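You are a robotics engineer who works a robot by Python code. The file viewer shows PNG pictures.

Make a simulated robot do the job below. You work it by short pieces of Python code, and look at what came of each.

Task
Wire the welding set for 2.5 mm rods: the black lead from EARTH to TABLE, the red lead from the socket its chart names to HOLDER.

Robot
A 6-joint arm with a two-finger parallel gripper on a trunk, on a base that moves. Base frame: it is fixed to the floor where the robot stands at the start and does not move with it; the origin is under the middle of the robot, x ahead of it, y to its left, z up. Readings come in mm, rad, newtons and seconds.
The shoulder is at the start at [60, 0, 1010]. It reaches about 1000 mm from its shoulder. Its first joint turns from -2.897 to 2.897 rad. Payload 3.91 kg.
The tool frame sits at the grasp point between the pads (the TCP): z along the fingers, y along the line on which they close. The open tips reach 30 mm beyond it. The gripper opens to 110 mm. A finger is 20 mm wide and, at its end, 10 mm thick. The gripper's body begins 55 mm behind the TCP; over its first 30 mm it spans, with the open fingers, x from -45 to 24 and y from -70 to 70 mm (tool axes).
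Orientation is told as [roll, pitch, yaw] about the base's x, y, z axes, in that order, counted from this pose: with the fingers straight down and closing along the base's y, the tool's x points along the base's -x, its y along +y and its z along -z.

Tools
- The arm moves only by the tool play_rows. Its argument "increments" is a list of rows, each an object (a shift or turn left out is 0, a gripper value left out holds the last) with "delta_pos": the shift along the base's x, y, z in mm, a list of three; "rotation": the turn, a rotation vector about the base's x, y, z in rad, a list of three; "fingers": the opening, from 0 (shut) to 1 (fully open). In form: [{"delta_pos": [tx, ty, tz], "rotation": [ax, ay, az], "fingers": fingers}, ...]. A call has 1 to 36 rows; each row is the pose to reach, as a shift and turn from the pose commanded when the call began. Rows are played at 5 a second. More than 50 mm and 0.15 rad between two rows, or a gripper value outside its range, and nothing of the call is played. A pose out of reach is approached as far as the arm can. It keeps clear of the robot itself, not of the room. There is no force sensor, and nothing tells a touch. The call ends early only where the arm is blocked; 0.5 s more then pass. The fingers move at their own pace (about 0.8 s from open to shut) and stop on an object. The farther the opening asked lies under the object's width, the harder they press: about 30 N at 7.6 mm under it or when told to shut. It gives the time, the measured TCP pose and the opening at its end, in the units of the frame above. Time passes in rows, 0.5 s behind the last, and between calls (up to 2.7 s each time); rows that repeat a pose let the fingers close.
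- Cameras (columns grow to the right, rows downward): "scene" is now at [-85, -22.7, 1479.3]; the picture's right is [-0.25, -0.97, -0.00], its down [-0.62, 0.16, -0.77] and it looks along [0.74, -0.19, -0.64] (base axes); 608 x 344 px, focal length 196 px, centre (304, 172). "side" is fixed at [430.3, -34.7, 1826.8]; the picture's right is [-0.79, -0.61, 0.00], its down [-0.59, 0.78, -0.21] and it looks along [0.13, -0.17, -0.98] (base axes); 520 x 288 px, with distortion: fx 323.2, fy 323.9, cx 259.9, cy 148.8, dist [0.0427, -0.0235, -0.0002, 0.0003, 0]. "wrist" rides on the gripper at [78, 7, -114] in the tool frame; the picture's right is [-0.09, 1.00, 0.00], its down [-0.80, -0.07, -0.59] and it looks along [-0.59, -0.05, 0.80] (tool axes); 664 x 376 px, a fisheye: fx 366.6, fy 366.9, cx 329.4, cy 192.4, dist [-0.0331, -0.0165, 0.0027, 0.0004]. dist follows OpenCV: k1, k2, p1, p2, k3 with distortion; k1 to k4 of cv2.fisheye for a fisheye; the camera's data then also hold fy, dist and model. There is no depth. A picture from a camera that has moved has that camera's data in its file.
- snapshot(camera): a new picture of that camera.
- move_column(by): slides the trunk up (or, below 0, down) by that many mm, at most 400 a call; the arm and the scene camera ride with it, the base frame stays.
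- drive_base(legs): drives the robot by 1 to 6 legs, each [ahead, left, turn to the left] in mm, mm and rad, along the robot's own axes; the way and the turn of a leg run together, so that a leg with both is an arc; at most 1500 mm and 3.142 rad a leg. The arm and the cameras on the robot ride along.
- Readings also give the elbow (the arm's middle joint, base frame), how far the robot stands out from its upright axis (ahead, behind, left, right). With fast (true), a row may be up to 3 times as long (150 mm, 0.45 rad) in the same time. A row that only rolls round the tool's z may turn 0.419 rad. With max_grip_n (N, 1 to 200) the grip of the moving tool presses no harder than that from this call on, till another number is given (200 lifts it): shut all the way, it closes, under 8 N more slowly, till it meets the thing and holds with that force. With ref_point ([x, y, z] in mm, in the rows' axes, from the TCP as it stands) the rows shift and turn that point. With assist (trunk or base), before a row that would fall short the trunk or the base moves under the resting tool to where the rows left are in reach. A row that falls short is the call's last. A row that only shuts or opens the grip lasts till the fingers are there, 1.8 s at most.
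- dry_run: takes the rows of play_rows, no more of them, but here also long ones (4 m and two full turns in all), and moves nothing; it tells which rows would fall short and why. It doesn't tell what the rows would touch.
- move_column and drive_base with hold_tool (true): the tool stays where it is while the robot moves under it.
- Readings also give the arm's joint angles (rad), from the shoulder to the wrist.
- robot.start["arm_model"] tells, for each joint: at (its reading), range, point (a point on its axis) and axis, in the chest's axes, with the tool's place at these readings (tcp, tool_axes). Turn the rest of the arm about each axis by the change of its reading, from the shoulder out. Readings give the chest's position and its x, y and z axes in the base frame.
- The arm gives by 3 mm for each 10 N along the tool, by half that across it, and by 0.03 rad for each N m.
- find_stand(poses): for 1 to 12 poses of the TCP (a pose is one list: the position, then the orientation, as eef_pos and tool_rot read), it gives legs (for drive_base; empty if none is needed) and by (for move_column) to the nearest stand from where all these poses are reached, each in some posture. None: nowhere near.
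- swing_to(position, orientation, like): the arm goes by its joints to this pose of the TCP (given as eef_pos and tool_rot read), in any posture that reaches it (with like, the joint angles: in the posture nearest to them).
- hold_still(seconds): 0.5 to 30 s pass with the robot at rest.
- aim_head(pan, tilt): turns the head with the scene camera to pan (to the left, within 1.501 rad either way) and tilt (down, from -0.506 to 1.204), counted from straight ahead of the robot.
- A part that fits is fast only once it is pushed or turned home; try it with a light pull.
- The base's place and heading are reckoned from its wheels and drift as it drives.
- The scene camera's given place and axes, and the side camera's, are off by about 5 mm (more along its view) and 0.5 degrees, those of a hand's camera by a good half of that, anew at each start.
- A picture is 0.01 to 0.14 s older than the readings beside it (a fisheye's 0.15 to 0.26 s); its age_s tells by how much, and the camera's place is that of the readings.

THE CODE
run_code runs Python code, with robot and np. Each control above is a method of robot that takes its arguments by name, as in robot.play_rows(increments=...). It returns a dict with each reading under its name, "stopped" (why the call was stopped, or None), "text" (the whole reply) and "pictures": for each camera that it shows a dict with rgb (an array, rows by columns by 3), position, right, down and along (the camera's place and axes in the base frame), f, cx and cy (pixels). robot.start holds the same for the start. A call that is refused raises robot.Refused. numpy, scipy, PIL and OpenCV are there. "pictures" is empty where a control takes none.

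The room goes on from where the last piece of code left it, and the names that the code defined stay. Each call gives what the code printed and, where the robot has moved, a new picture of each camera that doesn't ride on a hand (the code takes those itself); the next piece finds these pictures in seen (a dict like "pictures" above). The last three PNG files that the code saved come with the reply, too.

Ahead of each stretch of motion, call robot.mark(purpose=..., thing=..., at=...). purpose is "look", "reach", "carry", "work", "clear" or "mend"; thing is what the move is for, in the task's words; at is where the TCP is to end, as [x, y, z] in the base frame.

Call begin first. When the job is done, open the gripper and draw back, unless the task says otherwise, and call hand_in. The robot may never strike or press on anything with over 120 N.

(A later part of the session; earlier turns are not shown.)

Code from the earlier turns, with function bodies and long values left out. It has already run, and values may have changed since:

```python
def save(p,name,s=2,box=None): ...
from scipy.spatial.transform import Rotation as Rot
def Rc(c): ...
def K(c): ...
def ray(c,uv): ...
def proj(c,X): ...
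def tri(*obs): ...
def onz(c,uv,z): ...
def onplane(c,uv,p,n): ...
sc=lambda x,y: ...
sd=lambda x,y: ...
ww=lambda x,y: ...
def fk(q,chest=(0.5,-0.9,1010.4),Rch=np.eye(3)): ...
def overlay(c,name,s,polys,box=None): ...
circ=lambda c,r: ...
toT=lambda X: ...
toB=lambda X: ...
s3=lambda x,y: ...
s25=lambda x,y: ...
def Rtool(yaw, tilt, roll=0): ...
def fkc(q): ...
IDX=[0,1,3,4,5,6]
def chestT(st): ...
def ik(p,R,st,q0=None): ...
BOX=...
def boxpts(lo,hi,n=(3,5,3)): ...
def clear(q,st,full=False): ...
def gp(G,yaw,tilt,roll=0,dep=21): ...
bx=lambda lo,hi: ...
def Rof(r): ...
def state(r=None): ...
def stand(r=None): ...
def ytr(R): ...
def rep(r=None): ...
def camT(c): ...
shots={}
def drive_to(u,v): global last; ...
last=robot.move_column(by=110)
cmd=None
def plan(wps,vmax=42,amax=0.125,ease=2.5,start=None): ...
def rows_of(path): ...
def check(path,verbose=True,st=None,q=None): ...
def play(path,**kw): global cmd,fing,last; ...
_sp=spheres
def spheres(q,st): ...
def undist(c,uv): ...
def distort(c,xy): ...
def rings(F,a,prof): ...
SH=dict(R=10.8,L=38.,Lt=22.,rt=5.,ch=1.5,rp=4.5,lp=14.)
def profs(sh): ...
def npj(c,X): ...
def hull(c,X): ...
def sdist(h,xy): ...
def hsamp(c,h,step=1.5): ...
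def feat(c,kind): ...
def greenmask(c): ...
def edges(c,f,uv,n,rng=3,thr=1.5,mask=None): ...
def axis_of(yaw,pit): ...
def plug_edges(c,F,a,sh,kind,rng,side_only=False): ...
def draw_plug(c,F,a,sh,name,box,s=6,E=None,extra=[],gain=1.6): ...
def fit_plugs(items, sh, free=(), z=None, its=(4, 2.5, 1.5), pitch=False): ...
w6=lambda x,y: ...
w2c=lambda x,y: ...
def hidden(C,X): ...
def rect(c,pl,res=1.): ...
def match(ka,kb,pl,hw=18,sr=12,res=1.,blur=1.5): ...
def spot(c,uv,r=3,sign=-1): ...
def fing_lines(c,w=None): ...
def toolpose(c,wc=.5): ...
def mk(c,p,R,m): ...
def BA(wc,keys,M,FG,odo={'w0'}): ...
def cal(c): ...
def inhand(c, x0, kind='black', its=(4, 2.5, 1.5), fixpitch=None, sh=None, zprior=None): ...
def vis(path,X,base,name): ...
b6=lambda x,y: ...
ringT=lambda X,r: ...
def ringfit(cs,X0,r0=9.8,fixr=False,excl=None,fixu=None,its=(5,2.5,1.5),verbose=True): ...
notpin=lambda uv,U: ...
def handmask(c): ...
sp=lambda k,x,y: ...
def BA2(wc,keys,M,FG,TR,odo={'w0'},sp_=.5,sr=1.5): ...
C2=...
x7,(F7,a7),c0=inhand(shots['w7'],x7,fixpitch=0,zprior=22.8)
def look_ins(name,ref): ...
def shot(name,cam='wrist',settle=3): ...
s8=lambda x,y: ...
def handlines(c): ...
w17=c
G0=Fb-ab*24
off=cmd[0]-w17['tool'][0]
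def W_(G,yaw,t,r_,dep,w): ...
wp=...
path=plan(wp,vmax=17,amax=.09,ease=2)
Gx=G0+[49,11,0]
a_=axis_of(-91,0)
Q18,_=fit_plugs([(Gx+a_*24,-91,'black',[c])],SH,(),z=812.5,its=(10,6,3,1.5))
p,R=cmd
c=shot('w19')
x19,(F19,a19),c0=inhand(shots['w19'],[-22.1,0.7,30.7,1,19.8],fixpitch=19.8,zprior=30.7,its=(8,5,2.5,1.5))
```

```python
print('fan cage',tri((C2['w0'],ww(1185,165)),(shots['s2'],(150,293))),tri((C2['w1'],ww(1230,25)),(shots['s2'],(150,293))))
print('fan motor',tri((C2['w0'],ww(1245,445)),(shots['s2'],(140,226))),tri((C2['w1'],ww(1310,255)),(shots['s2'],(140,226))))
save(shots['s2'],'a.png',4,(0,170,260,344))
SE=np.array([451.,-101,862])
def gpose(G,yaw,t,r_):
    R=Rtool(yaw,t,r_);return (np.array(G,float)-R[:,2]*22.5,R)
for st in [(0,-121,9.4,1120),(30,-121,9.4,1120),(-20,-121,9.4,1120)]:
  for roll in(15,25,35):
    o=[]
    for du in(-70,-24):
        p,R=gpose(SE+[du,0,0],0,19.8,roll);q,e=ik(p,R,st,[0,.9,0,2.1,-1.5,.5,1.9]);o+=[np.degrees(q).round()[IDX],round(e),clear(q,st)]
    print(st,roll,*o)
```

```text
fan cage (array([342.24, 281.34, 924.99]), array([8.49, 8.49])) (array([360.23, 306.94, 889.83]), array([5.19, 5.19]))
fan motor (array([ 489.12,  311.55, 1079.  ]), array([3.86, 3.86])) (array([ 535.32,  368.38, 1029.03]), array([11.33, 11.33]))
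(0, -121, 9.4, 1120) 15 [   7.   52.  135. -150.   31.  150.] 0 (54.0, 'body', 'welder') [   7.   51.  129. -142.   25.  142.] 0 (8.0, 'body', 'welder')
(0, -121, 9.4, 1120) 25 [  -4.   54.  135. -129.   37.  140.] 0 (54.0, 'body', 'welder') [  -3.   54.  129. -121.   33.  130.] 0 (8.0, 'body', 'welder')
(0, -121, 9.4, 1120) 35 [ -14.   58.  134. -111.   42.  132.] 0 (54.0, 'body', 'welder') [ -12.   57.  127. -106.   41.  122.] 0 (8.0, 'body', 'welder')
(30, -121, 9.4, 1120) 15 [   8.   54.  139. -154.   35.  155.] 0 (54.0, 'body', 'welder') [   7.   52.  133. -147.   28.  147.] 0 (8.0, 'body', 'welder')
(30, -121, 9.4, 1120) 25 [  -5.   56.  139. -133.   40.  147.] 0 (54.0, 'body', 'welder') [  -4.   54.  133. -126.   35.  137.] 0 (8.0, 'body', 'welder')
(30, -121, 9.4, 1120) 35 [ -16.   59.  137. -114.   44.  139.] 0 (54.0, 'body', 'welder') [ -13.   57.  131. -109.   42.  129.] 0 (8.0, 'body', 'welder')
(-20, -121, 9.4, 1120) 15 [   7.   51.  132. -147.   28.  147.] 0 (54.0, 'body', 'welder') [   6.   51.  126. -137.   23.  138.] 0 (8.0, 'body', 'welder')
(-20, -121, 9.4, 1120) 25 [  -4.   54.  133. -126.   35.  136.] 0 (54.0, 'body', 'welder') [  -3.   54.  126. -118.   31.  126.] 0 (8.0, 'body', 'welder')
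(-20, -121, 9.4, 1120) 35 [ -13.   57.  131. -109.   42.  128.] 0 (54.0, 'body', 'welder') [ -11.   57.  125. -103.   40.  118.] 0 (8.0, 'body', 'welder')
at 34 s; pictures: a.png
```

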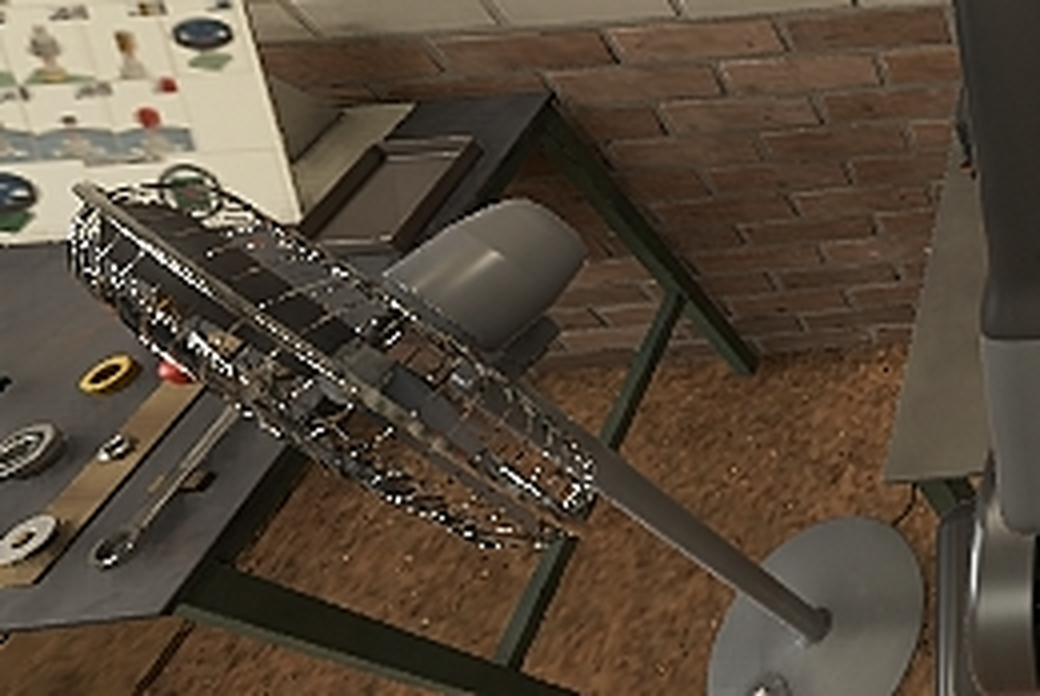

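```python
BOX['fan']=([230,240,850],[600,700,1260])
wp=[gpose([793,-203,875],-90,15,0),gpose([780,-100,945],-73,8,0),gpose([738,12,962],-47,6,5),gpose([645,48,950],-27,8,13),gpose([570,28,930],-20,11,19)]
path=plan(wp,vmax=36)
print(check(path));print(robot.dry_run(increments=rows_of(path))['text'])
p,R=wp[-1];vis([(p-[165,0,0],R,0)]+[gpose(SE+[du,0,0],0,19.8,28)+(0,) for du in(-75,-55,-45)],SE,shots['w19'],'a.png')
```

```text
0 [ 792.5  -207.77  841.11] [-90.99  19.45  -0.  ] 0 [  7.  66.   0.  79. -31.  41. 118.] 0 (20.0, 'fore2', 'welder')
1 [ 792.86 -205.65  862.42] [-90.8   17.81  -0.  ] 0 [  7.  64.   0.  79. -27.  42. 114.] 0 (32.0, 'fore2', 'welder')
2 [ 793.   -197.06  897.05] [-89.99  14.97  -0.  ] 0 [  7.  59.   0.  79. -22.  45. 109.] 0 (54.0, 'fore2', 'welder')
3 [ 791.1  -175.73  925.19] [-86.86  12.15   0.03] 0 [  5.  56.   0.  79. -17.  46. 103.] 0 (73.0, 'fore2', 'welder')
4 [ 787.34 -146.86  945.79] [-82.04   9.9    0.  ] 0 [  3.  53.   0.  80. -13.  48.  98.] 0 (70.0, 'body', 'welder')
5 [ 782.4  -115.11  961.32] [-76.4    8.35  -0.05] 0 [  0.  51.   0.  81. -11.  48.  93.] 0 (62.0, 'body', 'welder')
6 [775.8  -81.41 970.95] [-69.96   7.94   0.24] 0 [ -3.  49.   0.  82. -10.  49.  90.] 0 (54.0, 'body', 'welder')
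7 [767.15 -47.51 977.38] [-63.09   7.62   1.39] 0 [ -7.  48.   0.  82. -10.  50.  86.] 0 (50.0, 'body', 'welder')
8 [756.45 -16.63 981.83] [-56.15   7.06   2.92] 0 [-10.  48.   0.  82. -10.  52.  82.] 0 (53.0, 'body', 'welder')
9 [742.98   8.7  984.12] [-49.22   6.28   4.52] 0 [-13.  47.   0.  83.  -9.  53.  78.] 0 (57.0, 'body', 'welder')
10 [723.5   26.88 983.43] [-42.31   5.82   6.24] 0 [-16.  46.   0.  85. -10.  53.  74.] 0 (58.0, 'body', 'welder')
11 [695.84  41.78 980.04] [-35.74   6.44   8.63] 0 [-20.  45.   0.  89. -12.  52.  73.] 0 (56.0, 'body', 'welder')
12 [662.65  52.08 974.87] [-29.65   7.46  11.49] 0 [-24.  44.   0.  94. -16.  50.  73.] 0 (55.0, 'body', 'welder')
13 [627.71  53.04 968.2 ] [-24.93   8.52  14.34] 0 [-28.  43.   0. 100. -19.  47.  75.] 0 (50.0, 'fore2', 'fan')
14 [593.96  46.14 958.95] [-21.61   9.79  17.01] 0 [-31.  42.   0. 107. -24.  44.  80.] 0 (55.0, 'body', 'welder')
15 [574.68  39.03 952.9 ] [-20.31  10.68  18.52] 0 [-32.  42.   0. 111. -27.  42.  83.] 0 (50.0, 'body', 'welder')
16 [568.43  36.23 950.88] [-20.  11.  19.] 0 [-33.  42.   0. 112. -28.  42.  84.] 0 (48.0, 'body', 'welder')
(20.0, 'fore2', 'welder')
every row is in reach
at 34 s; pictures: scene, side, a.png
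```

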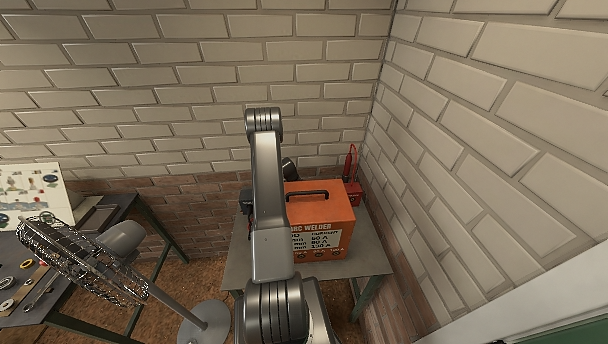

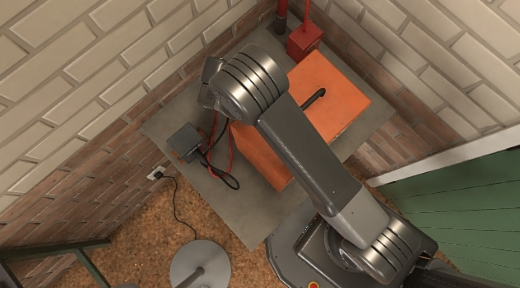

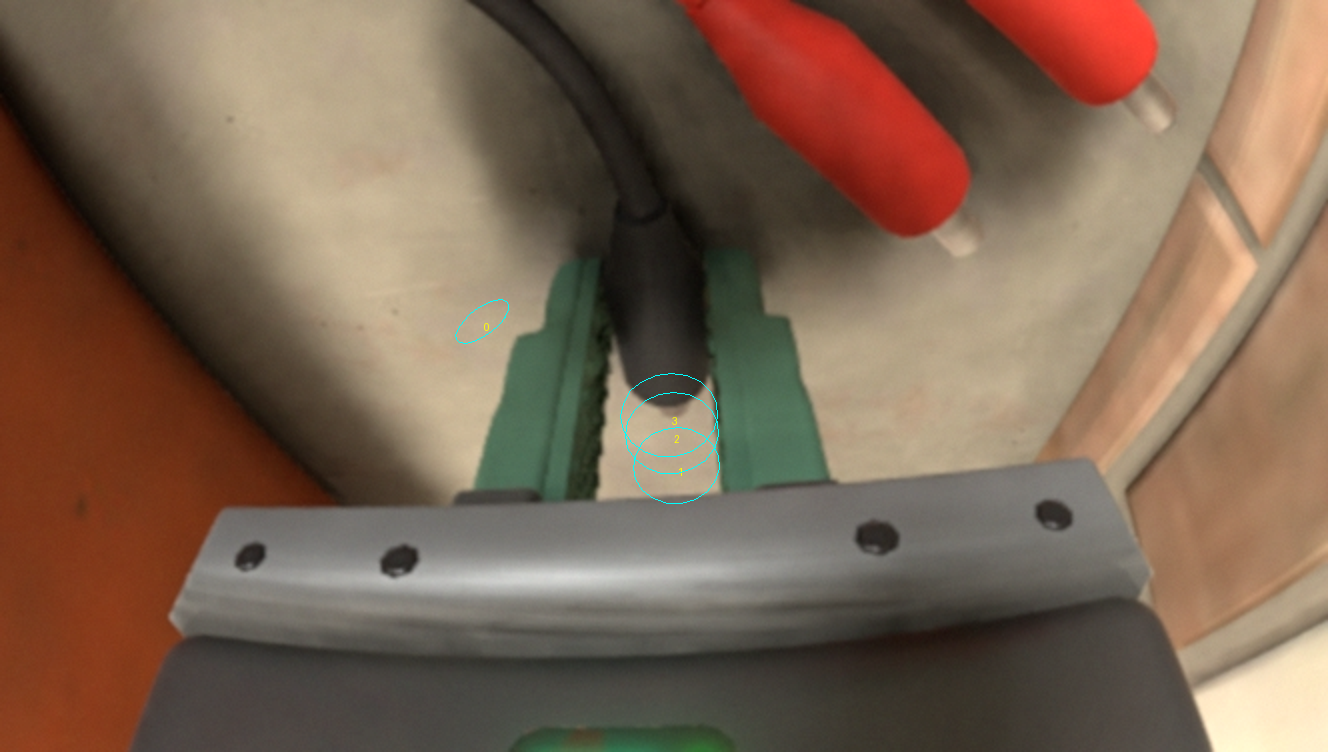

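```python
robot.mark(purpose='carry',thing='black lead',at=[float(x) for x in toB([420,-91,880])])
play(path)
c=shot('w20');save(np.clip(c['rgb']*1.3,0,255).astype(np.uint8),'a.png',2)
x20,_,_=inhand(shots['w20'],x19,fixpitch=19.8,zprior=31.4)
```

```text
t 38.8 stop None tcpT [566.95  39.21 951.9 ] yaw/tilt/roll [-19.94  10.63  19.23] w 20.7 q [-33.12  41.71   0.   111.33 -27.62  42.51  83.82] stand [ 164.42 -119.58    9.38 1118.7 ]
inhand [-26.13  -0.17  31.4   -1.3   19.8 ] rms 0.49 52
at 39 s; pictures: scene, side, a.png
```

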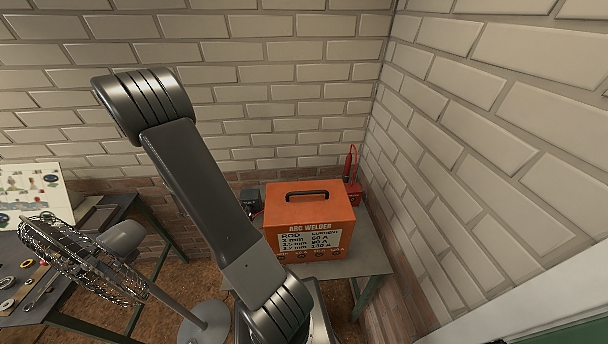

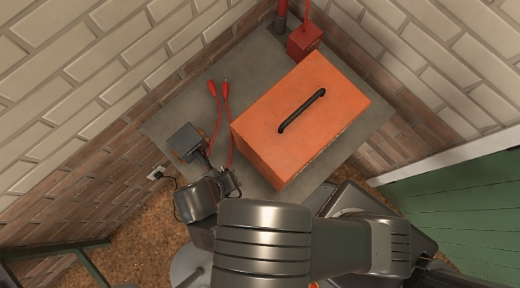

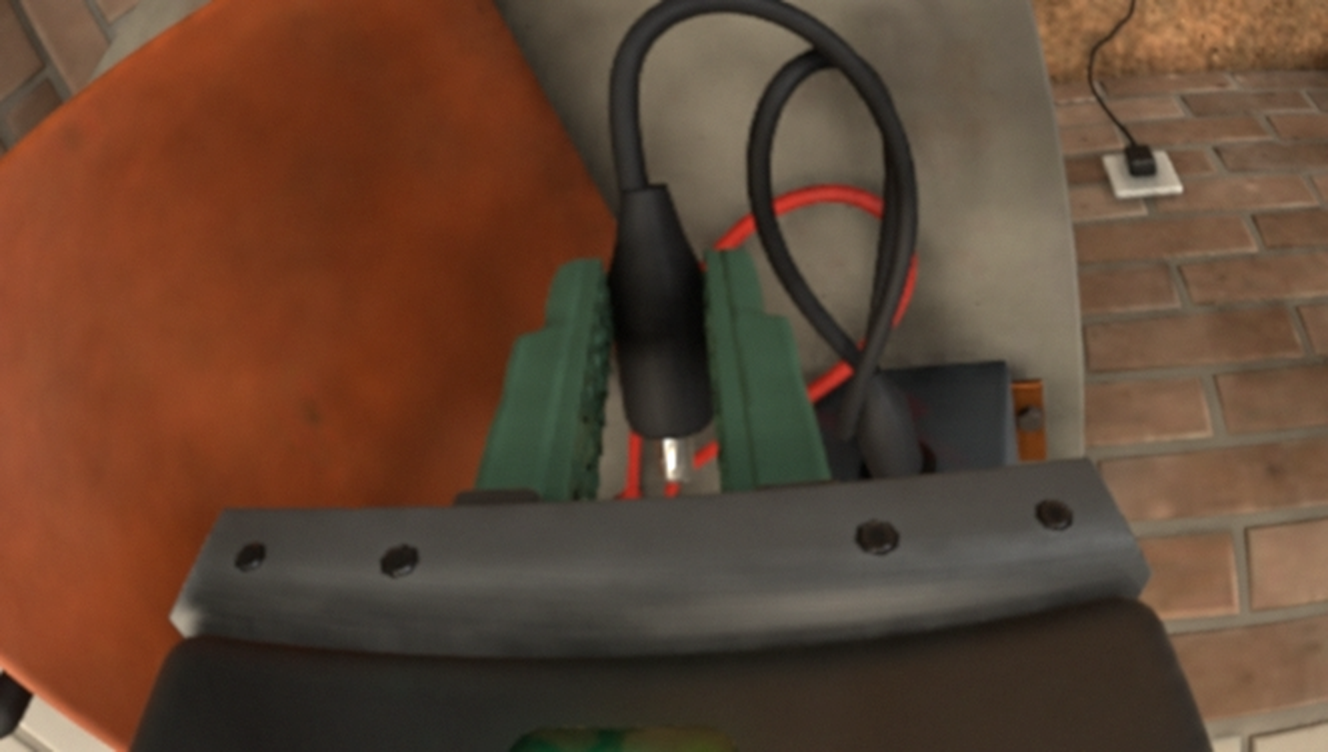

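```python
for p0 in(0,-8):
    x20,(F20,a20),c0=inhand(shots['w20'],[-24.5,0.7,22.5+p0*.42,0.5,p0],its=(10,6,3,1.5))
draw_plug(c0,F20,a20,SH,'b.png',(260,70,400,260),6,plug_edges(c0,F20,a20,SH,'black',2),gain=1.7)
print('axis at pad centre z',F20[2]-a20[2]*F20[0]/a20[0])
save(np.clip(c['rgb']*1.9,0,255).astype(np.uint8),'a.png',5,(330,0,540,250))
save(camT(seen['side']),'c.png',10,(160,70,260,200))
```

```text
inhand [-31.     1.03  20.8    1.48 -14.75] rms 0.38 110
inhand [-30.96   1.04  20.74   1.51 -14.81] rms 0.41 111
axis at pad centre z 28.92833905546464
at 39 s; pictures: b.png, a.png, c.png
```

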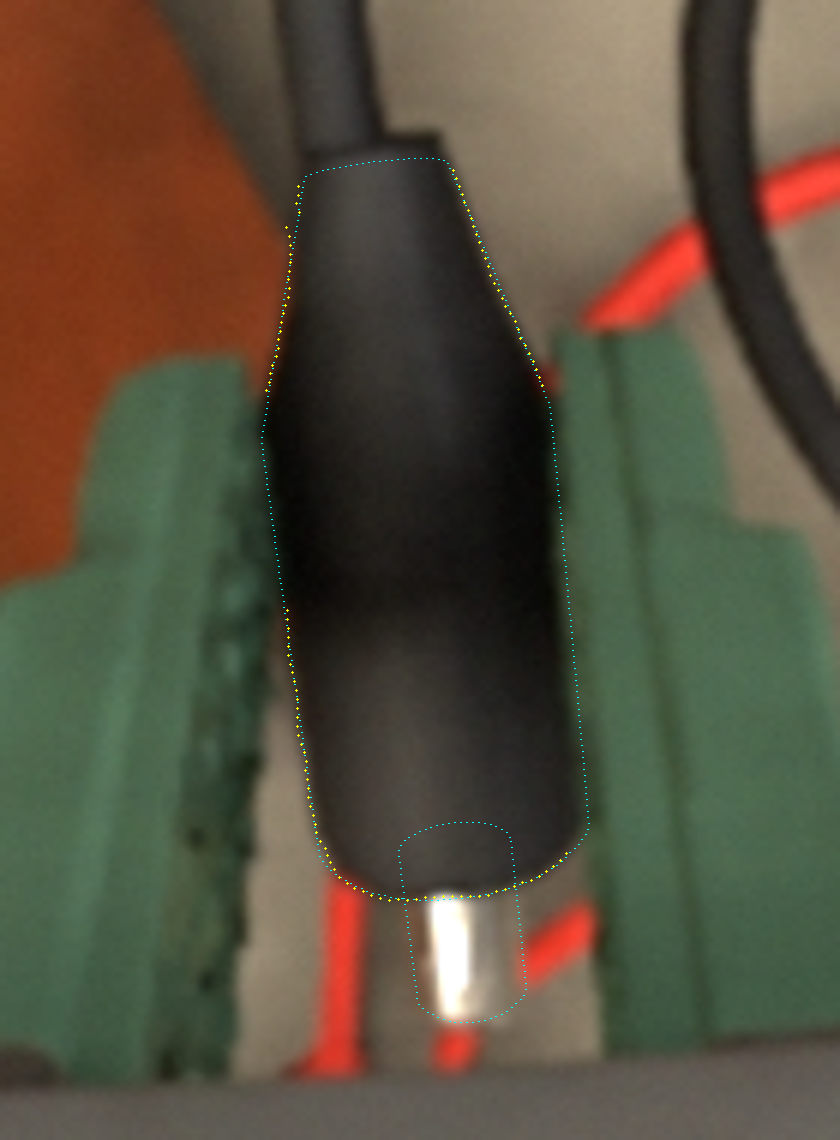

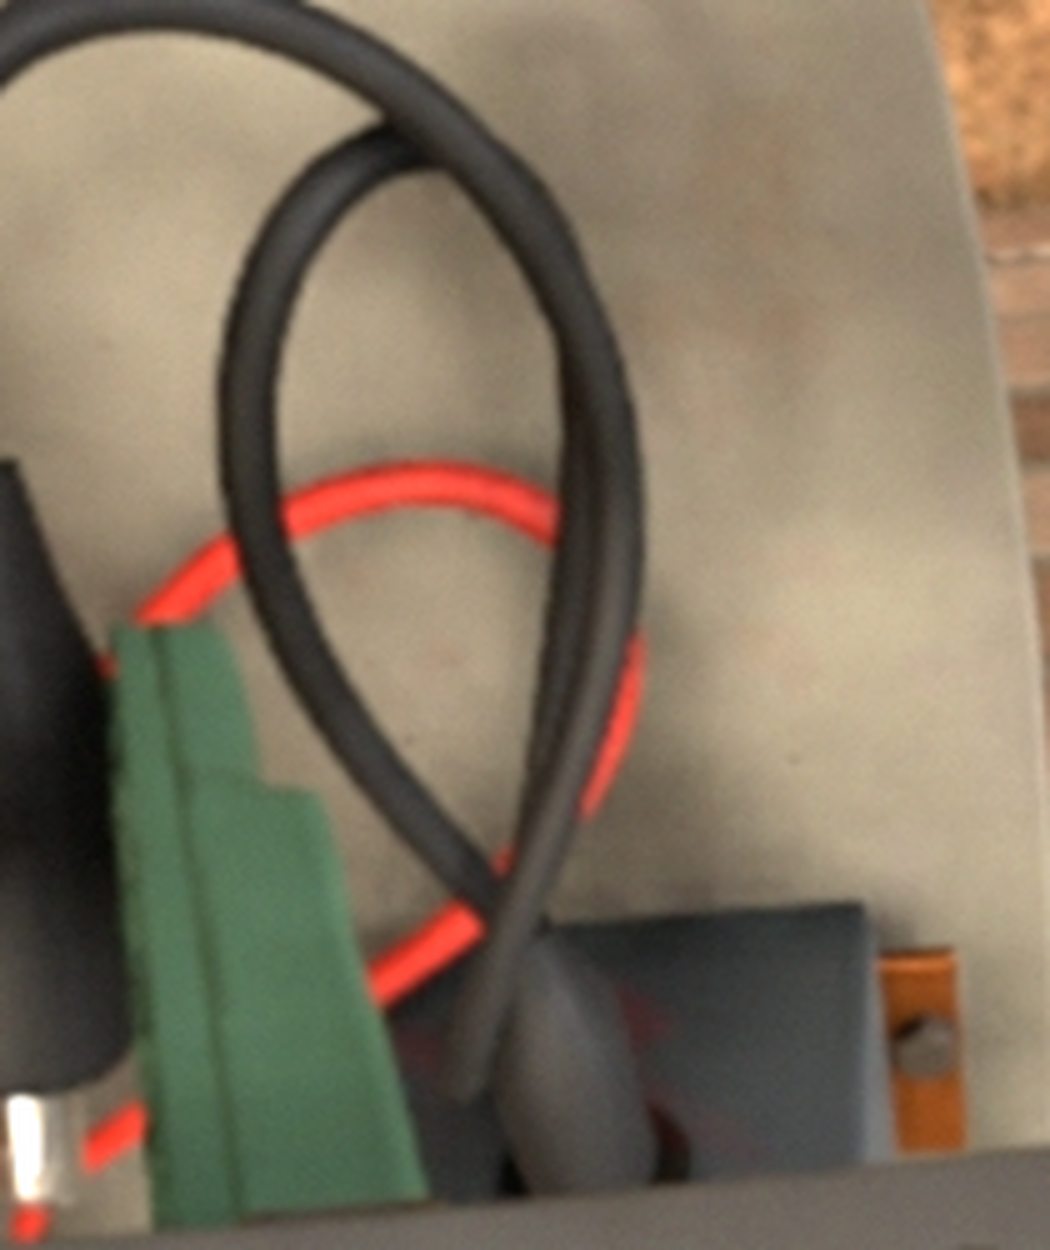

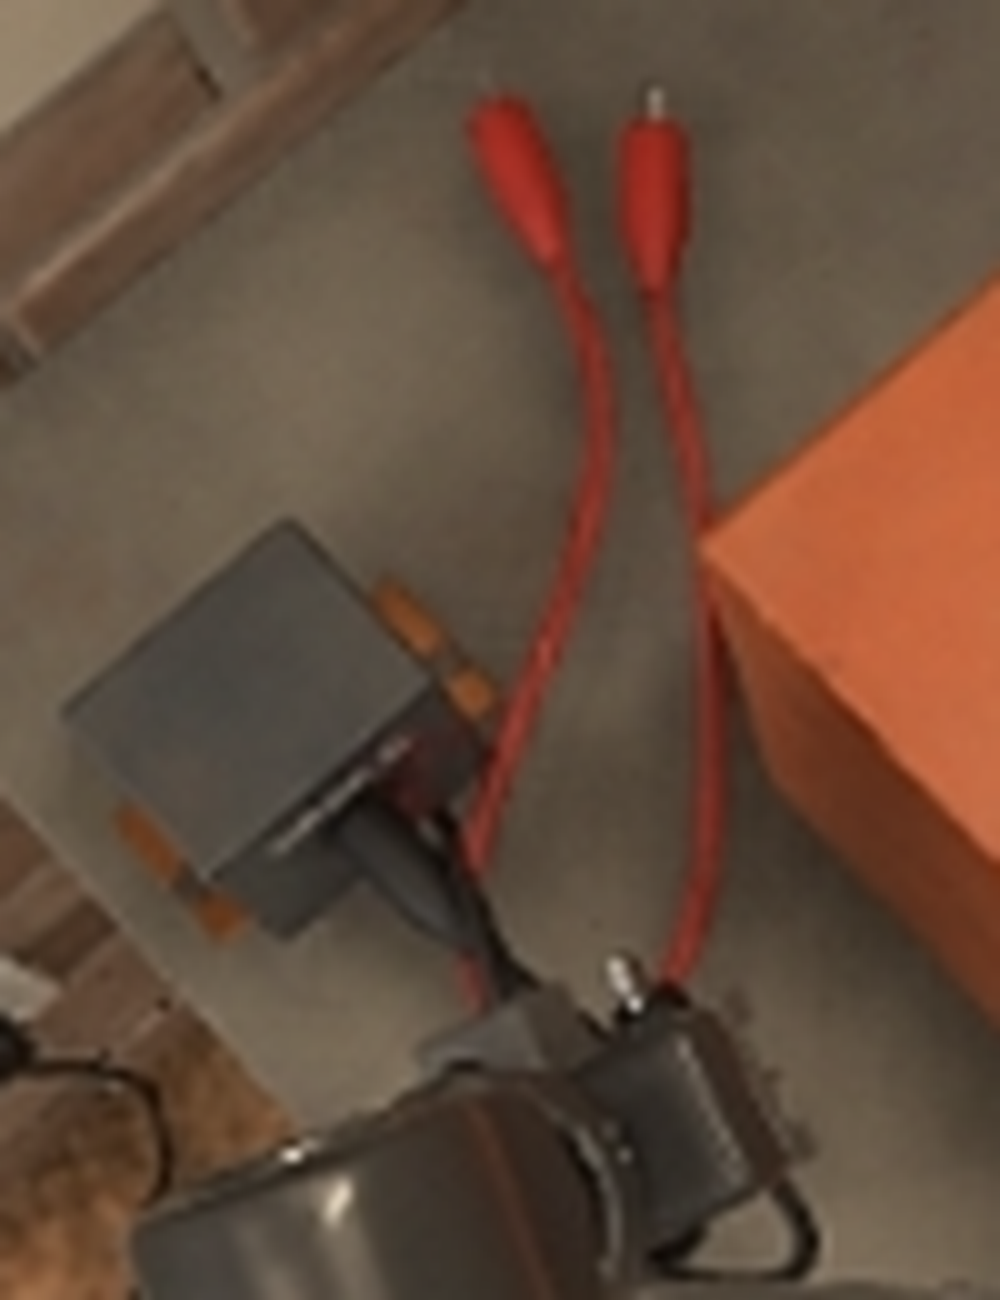

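```python
SH.update(Lt=20.3,rt=4.8)
for z,x0_,p0 in [(10,-24,-15),(13,-26,-15),(16,-28,-15),(19,-30,-15),(22,-32,-15)]:
    x,(F_,a_),c0=inhand(shots['w20'],[x0_,1,z,1,p0],zprior=z,its=(6,3,1.5));print('   pad z',F_[2]-a_[2]*F_[0]/a_[0],'g',F_[0]/a_[0])
    if z==13: draw_plug(c0,F_,a_,SH,'a.png',(260,70,400,260),5,gain=1.7)
x,(F_,a_),c0=inhand(shots['w20'],x20);draw_plug(c0,F_,a_,SH,'b.png',(260,70,400,260),5,gain=1.7)
x,_,_=inhand(shots['w19'],x19);x,_,_=inhand(shots['w7'],x7)
```

```text
inhand [-25.5    2.35  10.     3.53 -34.58] rms 0.53 104
   pad z 27.57756914122978 g 31.027114786203693
inhand [-27.19   1.96  13.     3.02 -30.25] rms 0.51 107
   pad z 28.859154600167287 g 31.524516513964468
inhand [-28.76   1.61  16.     2.49 -25.18] rms 0.49 114
   pad z 29.522940800064728 g 31.806606156690844
inhand [-30.15   1.25  19.     1.89 -18.8 ] rms 0.48 118
   pad z 29.263237140681333 g 31.864631922415224
inhand [-31.16   0.94  22.     1.17  -9.5 ] rms 0.43 112
   pad z 27.212468461570907 g 31.59558345646159
inhand [-30.76   1.08  20.52   1.56 -14.79] rms 0.42 114
inhand [-24.36   0.98  30.77   0.43  12.01] rms 0.69 102
inhand [-18.7    0.73  22.99   0.72   2.91] rms 0.38 112
at 39 s; pictures: a.png, b.png
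```

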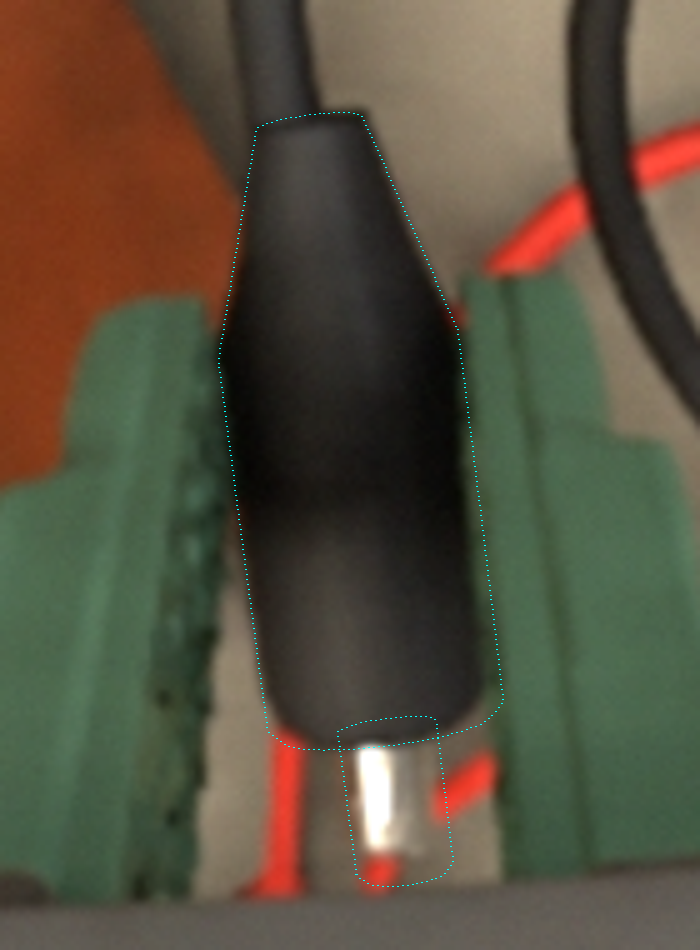

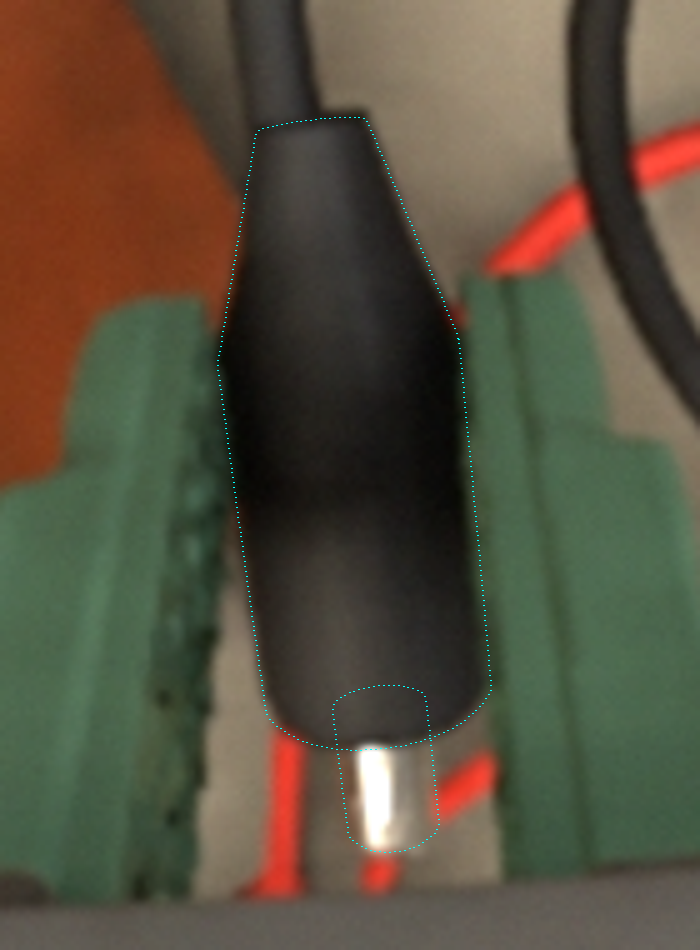

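```python
x20,F20,a20=x,F20,a20
d=shot('d20','side');d=dict(d);d['position']=d['position']+np.array([5,3,-3.])
p,R=cal(shots['w20'])['tool']
L=[np.array([[x,y,z] for x,y in [(-45,-59),(24,-59),(24,59),(-45,59),(-45,-59)]])@R.T+p for z in(-55,-85)]+[np.array([F20,F20+a20*14])@R.T+p,np.array([[0,0,0],[0,0,-110],[0,0,-205]])@R.T+p,np.array([[78,7,-114],[78,7,-115]])@R.T+p]
d2=dict(d);d2['rgb']=np.clip(d['rgb']*1.7,0,255).astype(np.uint8)
overlay(d2,'a.png',12,L,(170,150,255,230));save(d2,'b.png',12,(170,150,255,230))
s2=dict(shots['s2']);s2['rgb']=np.clip(s2['rgb']*2.,0,255).astype(np.uint8)
s0=dict(shots['s0']);s0['rgb']=np.clip(s0['rgb']*2.2,0,255).astype(np.uint8);save(s0,'c.png',10,(300,45,390,120))
```

```text
at 39 s; pictures: a.png, b.png, c.png
```

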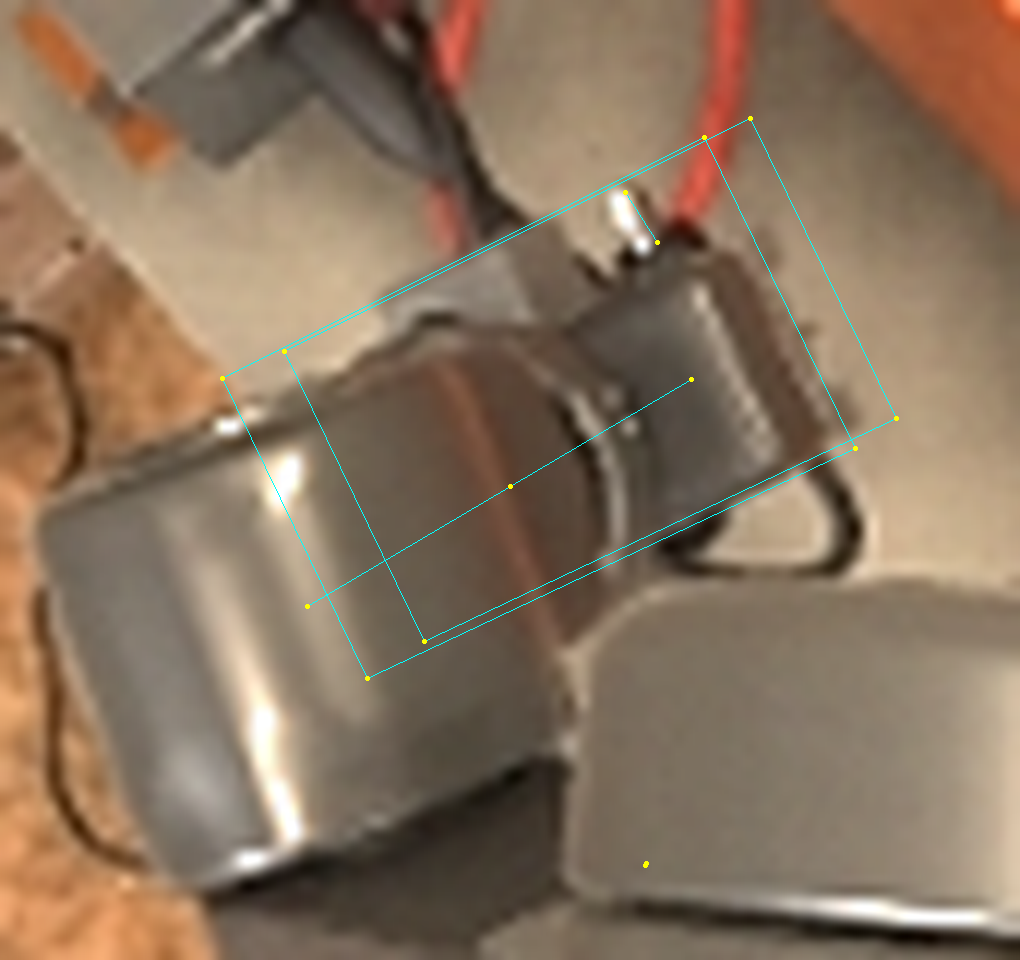

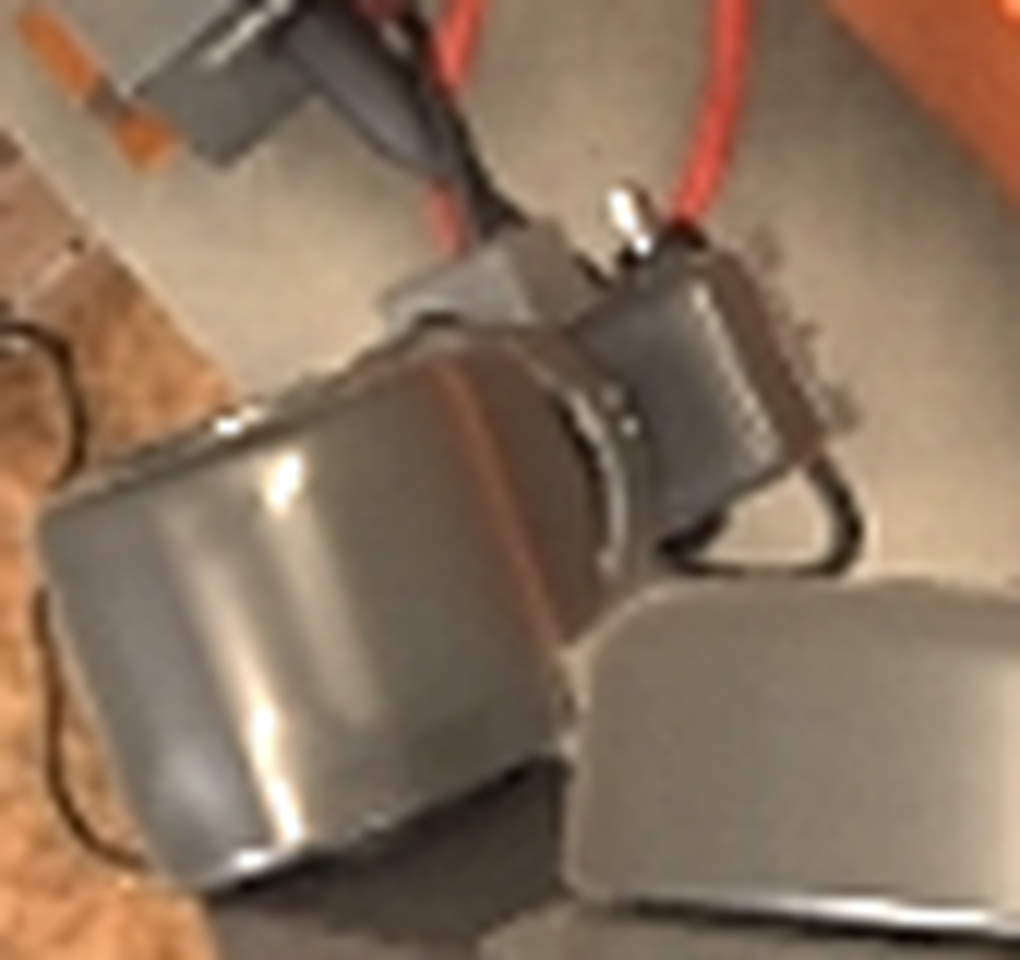

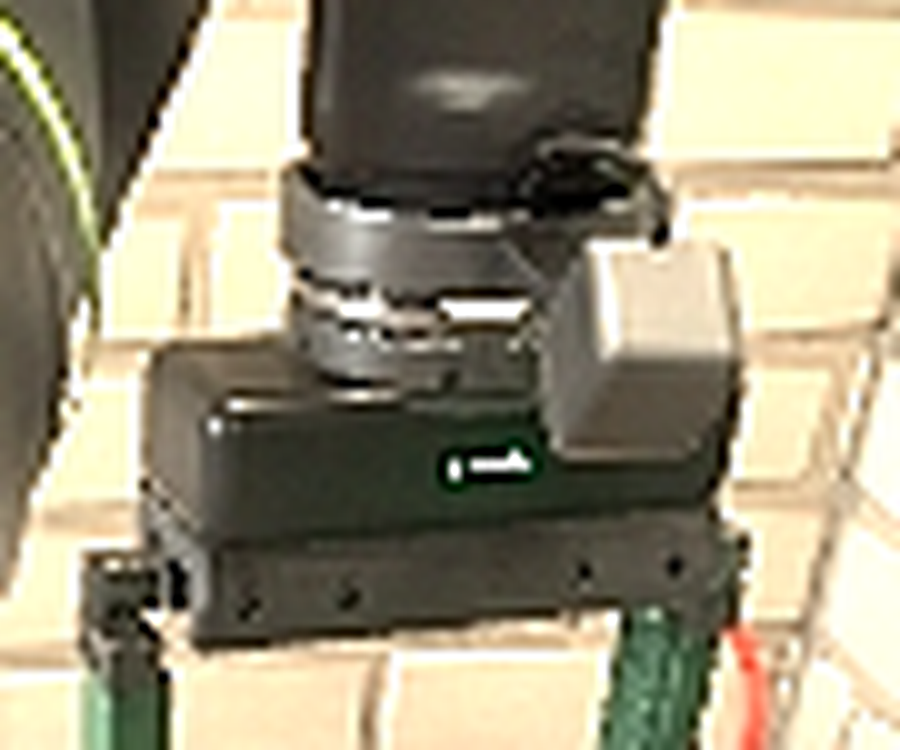

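```python
w20=cal(shots['w20'])
for z in(806,830,850): print(z,[onz(w20,ww(*a),z).round()[:2] for a in[(825,60),(760,130),(770,230),(890,150),(885,270)]])
print('red',[onz(w20,ww(*a),808).round()[:2] for a in[(720,243),(830,192),(912,270)]])
for z in(880,900,920): print('U',z,[onz(w20,ww(*a),z).round()[:2] for a in[(632,180),(625,70),(720,3),(850,60),(908,190)]])
print('old loop tip',[onz(shots['d17'],(160+78,100+89),z).round()+[5,3,0] for z in(806,830,850)])
```

```text
806 [array([567.,  51.]), array([588.,  18.]), array([631.,   7.]), array([605.,  63.]), array([658.,  48.])]
830 [array([559.,  57.]), array([577.,  28.]), array([617.,  17.]), array([593.,  68.]), array([640.,  54.])]
850 [array([552.,  62.]), array([569.,  35.]), array([604.,  26.]), array([583.,  72.]), array([626.,  59.])]
red [array([632., -15.]), array([618.,  36.]), array([658.,  59.])]
U 880 [array([562.,   6.]), array([531.,  20.]), array([521.,  50.]), array([543.,  75.]), array([580.,  79.])]
U 900 [array([553.,  19.]), array([525.,  31.]), array([517.,  58.]), array([536.,  79.]), array([569.,  83.])]
U 920 [array([543.,  32.]), array([520.,  42.]), array([513.,  65.]), array([529.,  83.]), array([557.,  87.])]
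old loop tip [array([548.,  29., 806.]), array([545.,  29., 830.]), array([543.,  29., 850.])]
at 39 s; pictures: none, as the robot has not moved
```

```python
p,R=state()
for u in(165,90,10):
    st=(u,-118,9.4,1119);q,e=ik(p,R,st,last['joint angles']);print(np.degrees(q).round(),clear(q,st))
robot.mark(purpose='carry',thing='black lead',at=[float(x) for x in last['eef_pos']])
s=stand();dv=Rot.from_euler('z',-s[2],degrees=True).apply([10-s[0],-115-s[1],0])
last=robot.drive_base(legs=[[float(dv[0]),float(dv[1]),0.]],hold_tool=True);cmd=None;rep();print(last['text'][:200])
c=shot('w21');save(np.clip(c['rgb']*1.3,0,255).astype(np.uint8),'a.png',2)
x21,(F21,a21),c0=inhand(shots['w21'],x20)
```

```text
[-33.  42.   0. 112. -28.  42.  84.] (52.0, 'body', 'welder')
[-27.  46.   0. 100. -27.  47.  75.] (52.0, 'body', 'welder')
[-22.  52.   0.  87. -26.  53.  67.] (46.0, 'fore2', 'fan')
t 42.5 stop None tcpT [566.72  40.59 952.5 ] yaw/tilt/roll [-19.94  10.63  19.23] w 20.7 q [-21.31  51.39   0.    86.92 -25.9   52.71  66.81] stand [  10.43 -115.06    9.42 1118.5 ]
time: 42.5
eef_pos: [565.6, -54.0, 952.5]
tool_rot: [-0.341, -0.175, -0.453]
width: 20.7
joint angles: [-0.372, 0.897, 0.0, 1.517, -0.452, 0.92, 1.166]
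elbow: [334.3, -4.8, 1424.7]
trunk travel left (
inhand [-21.41   0.74  22.18   1.83 -25.78] rms 0.46 47
at 43 s; pictures: scene, side, a.png
```

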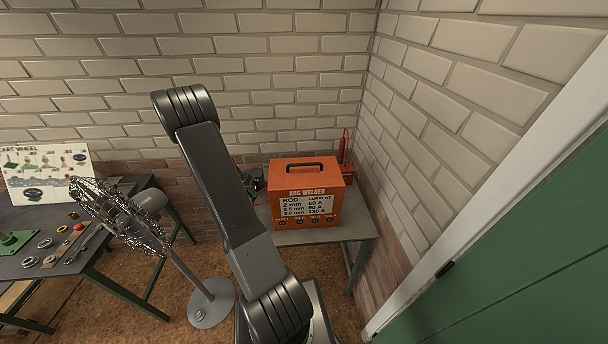

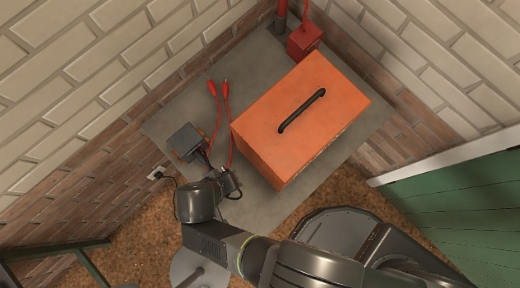

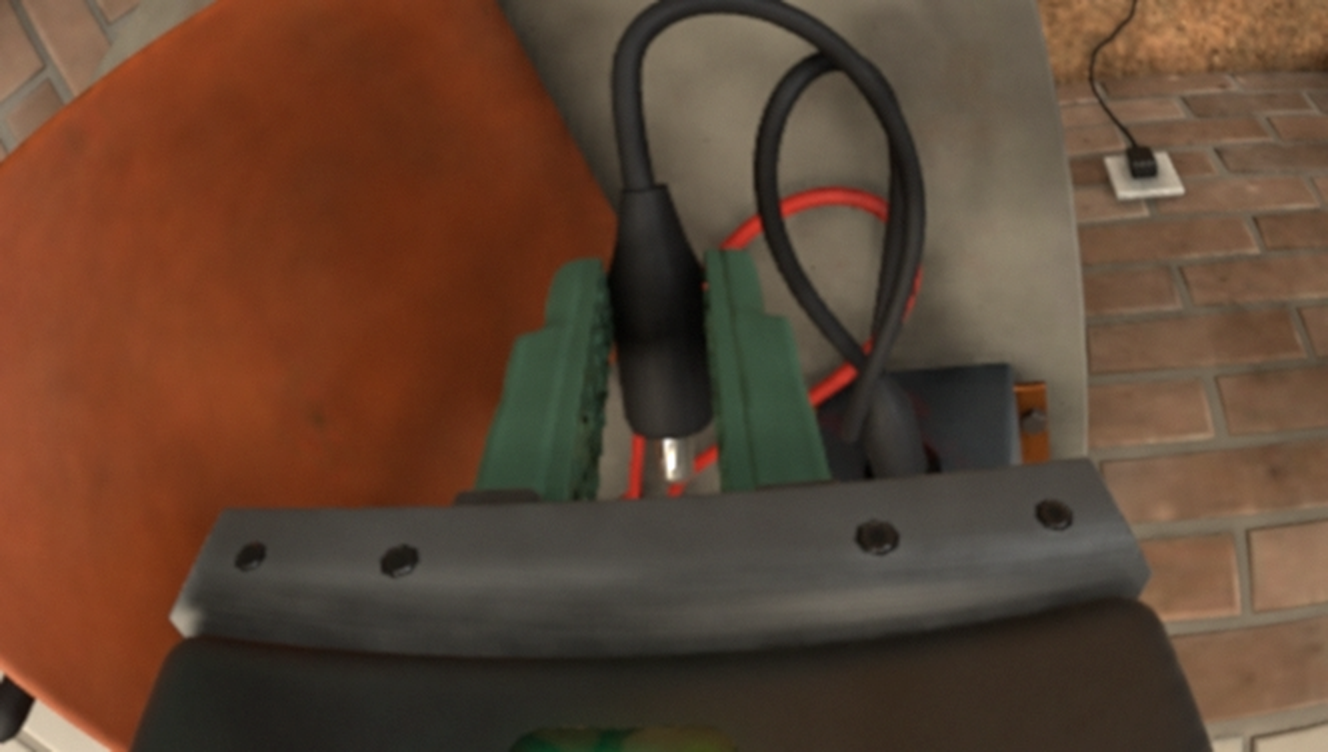

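```python
x21,(F21,a21),c0=inhand(shots['w21'],[-30.76,1.08,20.52,1.56,-14.8])
path=plan([([520,30,915],Rtool(-24,7,12)),([478,20,872],Rtool(-31,4,4)),([446,10,856],Rtool(-37,3,0))],vmax=26,amax=.09)
print(check(path))
q=np.array(last['joint angles'])
ext=plan([gpose([455,3,812.5],-37,20,0),gpose([440,-10,850],-30,20,8),gpose([400,-60,870],-12,20,20),gpose([390,-101,862],0,20,28)],start=path[-1][:2]);check(path+ext,False)
for p,R,f in (path+ext):q,e=ik(p,R,stand(),q);print(np.degrees(q).round()[IDX],clear(q,stand()))
```

```text
inhand [-30.76   1.06  20.44   1.57 -15.21] rms 0.43 117
0 [562.86  39.73 949.74] [-20.15  10.3   18.69] 0 [-21.  51.   0.  88. -25.  52.  67.] 0 (47.0, 'fore2', 'fan')
1 [551.43  37.18 941.23] [-20.92   9.39  17.03] 0 [-21.  51.   0.  90. -24.  49.  67.] 0 (46.0, 'body', 'welder')
2 [532.93  32.98 926.32] [-22.57   7.99  14.15] 0 [-21.  51.   0.  93. -21.  45.  68.] 0 (37.0, 'body', 'welder')
3 [515.26  28.91 910.43] [-24.6    6.63  11.15] 0 [-20.  51.   0.  97. -19.  39.  69.] 0 (28.0, 'body', 'welder')
4 [499.43  25.32 892.58] [-27.1    5.4    7.94] 0 [-20.  52.   0. 100. -16.  34.  70.] 0 (20.0, 'body', 'welder')
5 [482.81  21.27 875.61] [-30.13   4.28   4.75] 0 [-19.  52.   0. 103. -13.  27.  70.] 0 (11.0, 'body', 'welder')
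6 [462.98  15.55 863.21] [-33.76   3.4    1.97] 0 [-19.  53.   0. 107. -11.  21.  72.] 0 (2.0, 'body', 'welder')
7 [450.31  11.43 857.59] [-36.17   3.09   0.47] 0 [-18.  53.   0. 109. -10.  17.  74.] 0 (1.0, 'body', 'welder')
8 [446.  10. 856.] [-37.   3.  -0.] 0 [-18.  53.   0. 110. -10.  16.  74.] 0 (6.0, 'body', 'welder')
(1.0, 'body', 'welder')
[-21.  51.  88. -25.  52.  67.] (47.0, 'fore2', 'fan')
[-21.  51.  90. -24.  49.  67.] (46.0, 'body', 'welder')
[-21.  51.  93. -21.  45.  68.] (37.0, 'body', 'welder')
[-20.  51.  97. -19.  39.  69.] (28.0, 'body', 'welder')
[-20.  52. 100. -16.  34.  70.] (20.0, 'body', 'welder')
[-19.  52. 103. -13.  27.  70.] (11.0, 'body', 'welder')
[-19.  53. 107. -11.  21.  72.] (2.0, 'body', 'welder')
[-18.  53. 109. -10.  17.  74.] (1.0, 'body', 'welder')
[-18.  53. 110. -10.  16.  74.] (6.0, 'body', 'welder')
[-19.  54. 111. -17.  13.  81.] (7.0, 'body', 'welder')
[-11.  55. 119. -89.   6. 146.] (9.0, 'body', 'welder')
[  -8.   57.  119. -122.   13.  172.] (10.0, 'body', 'welder')
[ -12.   58.  120. -115.   20.  172.] (18.0, 'body', 'welder')
[-16.  54. 122. -96.  20. 152.] (18.0, 'body', 'welder')
[-18.  52. 124. -89.  22. 141.] (19.0, 'body', 'welder')
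[-17.  51. 127. -93.  24. 137.] (24.0, 'body', 'welder')
[ -15.   50.  130. -100.   26.  137.] (30.0, 'body', 'welder')
[ -12.   51.  132. -109.   30.  138.] (35.0, 'body', 'welder')
[  -9.   53.  134. -118.   34.  138.] (41.0, 'body', 'welder')
[  -7.   54.  135. -124.   38.  138.] (44.0, 'body', 'welder')
[  -6.   55.  135. -125.   39.  138.] (45.0, 'body', 'welder')
at 43 s; pictures: none, as the robot has not moved
```

```python
def spheres(q,st):
    out=_sp(q,st);c,Rh=chestT(st);pts,axs,t,Rt=fkc(q)
    X=np.r_[boxpts([-26,-58,-112],[26,58,-55],(4,9,4)),boxpts([-45,-22,-112],[-20,22,-62],(2,4,3))]
    out['body']=np.c_[(X@Rt.T+t)@Rh.T+c,np.zeros(len(X))];return out
path=plan([([520,34,915],Rtool(-30,7,13)),([475,26,872],Rtool(-46,5,6)),([442,14,856],Rtool(-58,4,1))],vmax=26,amax=.1)
ext=plan([gpose([449,2,812.5],-58,20,0),gpose([435,-10,850],-46,20,10),gpose([400,-60,870],-18,20,22),gpose([390,-101,862],0,20,28)],start=path[-1][:2])
q=np.array(last['joint angles'])
for p,R,f in (path+ext):q,e=ik(p,R,stand(),q);print(np.degrees(q).round()[IDX],round(e),clear(q,stand()))
```

```text
[-21.  51.  87. -25.  52.  67.] 0 (47.0, 'fore2', 'fan')
[-21.  51.  89. -23.  50.  69.] 0 (52.0, 'fore2', 'fan')
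[-21.  51.  92. -20.  47.  71.] 0 (48.0, 'body', 'welder')
[-21.  51.  94. -18.  43.  74.] 0 (43.0, 'body', 'welder')
[-20.  52.  96. -15.  40.  77.] 0 (39.0, 'body', 'welder')
[-20.  53.  99. -14.  36.  81.] 0 (36.0, 'body', 'welder')
[-20.  53. 101. -13.  31.  85.] 0 (33.0, 'body', 'welder')
[-20.  53. 104. -12.  27.  90.] 0 (32.0, 'body', 'welder')
[-20.  53. 107. -12.  22.  95.] 0 (32.0, 'body', 'welder')
[-20.  53. 109. -13.  19.  98.] 0 (27.0, 'body', 'welder')
[-20.  53. 110. -13.  18. 100.] 0 (26.0, 'body', 'welder')
[-20.  54. 111. -19.  16. 106.] 0 (27.0, 'body', 'welder')
[-19.  56. 115. -49.  13. 135.] 0 (30.0, 'body', 'welder')
[-17.  58. 118. -83.  16. 167.] 0 (36.0, 'body', 'welder')
[-21.  58. 117. -74.  22. 159.] 0 (38.0, 'body', 'welder')
[-23.  55. 117. -60.  24. 140.] 0 (36.0, 'body', 'welder')
[-24.  53. 117. -56.  27. 130.] 0 (35.0, 'body', 'welder')
[-24.  52. 120. -60.  27. 127.] 0 (33.0, 'body', 'welder')
[-23.  51. 123. -67.  28. 127.] 0 (31.0, 'body', 'welder')
[-21.  51. 126. -76.  28. 128.] 0 (31.0, 'body', 'welder')
[-18.  51. 129. -88.  29. 130.] 0 (34.0, 'body', 'welder')
[ -15.   52.  132. -101.   31.  134.] 0 (38.0, 'body', 'welder')
[ -10.   53.  134. -115.   35.  137.] 0 (42.0, 'body', 'welder')
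[  -7.   55.  135. -123.   38.  138.] 0 (46.0, 'body', 'welder')
[  -6.   55.  135. -125.   39.  138.] 0 (48.0, 'body', 'welder')
at 43 s; pictures: none, as the robot has not moved
```

```python
path=plan([([522,34,912],Rtool(-31,7,12)),([485,25,870],Rtool(-45,5,4)),([472,21,854],Rtool(-50,4,1))],vmax=24,amax=.1)
ext=plan([gpose([481,11,812.5],-50,20,0),gpose([462,8,850],-42,20,10),gpose([405,-45,870],-18,20,22),gpose([390,-101,862],0,20,28)],start=path[-1][:2])
q=np.array(last['joint angles'])
for p,R,f in (path+ext)[len(path)-2:len(path)+8]:q,e=ik(p,R,stand(),q);print(np.degrees(q).round()[IDX],round(e),clear(q,stand()))
print(check(path,False))
robot.mark(purpose='mend',thing='black lead',at=[float(x) for x in toB([476,17,834])])
play(path)
c=shot('w22');save(np.clip(c['rgb']*1.3,0,255).astype(np.uint8),'a.png',2)
x22,(F22,a22),c0=inhand(shots['w22'],x21,its=(8,4,2.5,1.5))
draw_plug(c0,F22,a22,SH,'b.png',(260,60,400,260),4,gain=1.7)
```

```text
[-19.  54. 104. -12.  22.  88.] 0 (26.0, 'body', 'welder')
[-19.  55. 105. -11.  21.  89.] 0 (26.0, 'body', 'welder')
[-19.  55. 106. -16.  20.  93.] 0 (26.0, 'body', 'welder')
[-19.  56. 110. -37.  15. 114.] 0 (28.0, 'body', 'welder')
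[-16.  58. 114. -80.  15. 155.] 0 (32.0, 'body', 'welder')
[-19.  59. 113. -78.  21. 154.] 0 (37.0, 'body', 'welder')
[-23.  56. 112. -59.  25. 133.] 0 (38.0, 'body', 'welder')
[-25.  54. 113. -52.  29. 122.] 0 (40.0, 'body', 'welder')
[-26.  53. 115. -55.  30. 120.] 0 (41.0, 'body', 'welder')
[-25.  52. 120. -62.  29. 121.] 0 (43.0, 'body', 'welder')
(26.0, 'body', 'welder')
t 44.9 stop None tcpT [472.31  19.53 854.4 ] yaw/tilt/roll [-50.39   4.07   0.86] w 20.4 q [-18.62  54.49   0.   104.68 -11.69  21.03  89.32] stand [  10.99 -115.37    9.42 1118.5 ]
inhand [-30.62   0.97  20.61   1.34 -14.83] rms 0.37 108
at 45 s; pictures: scene, side, a.png, b.png
```

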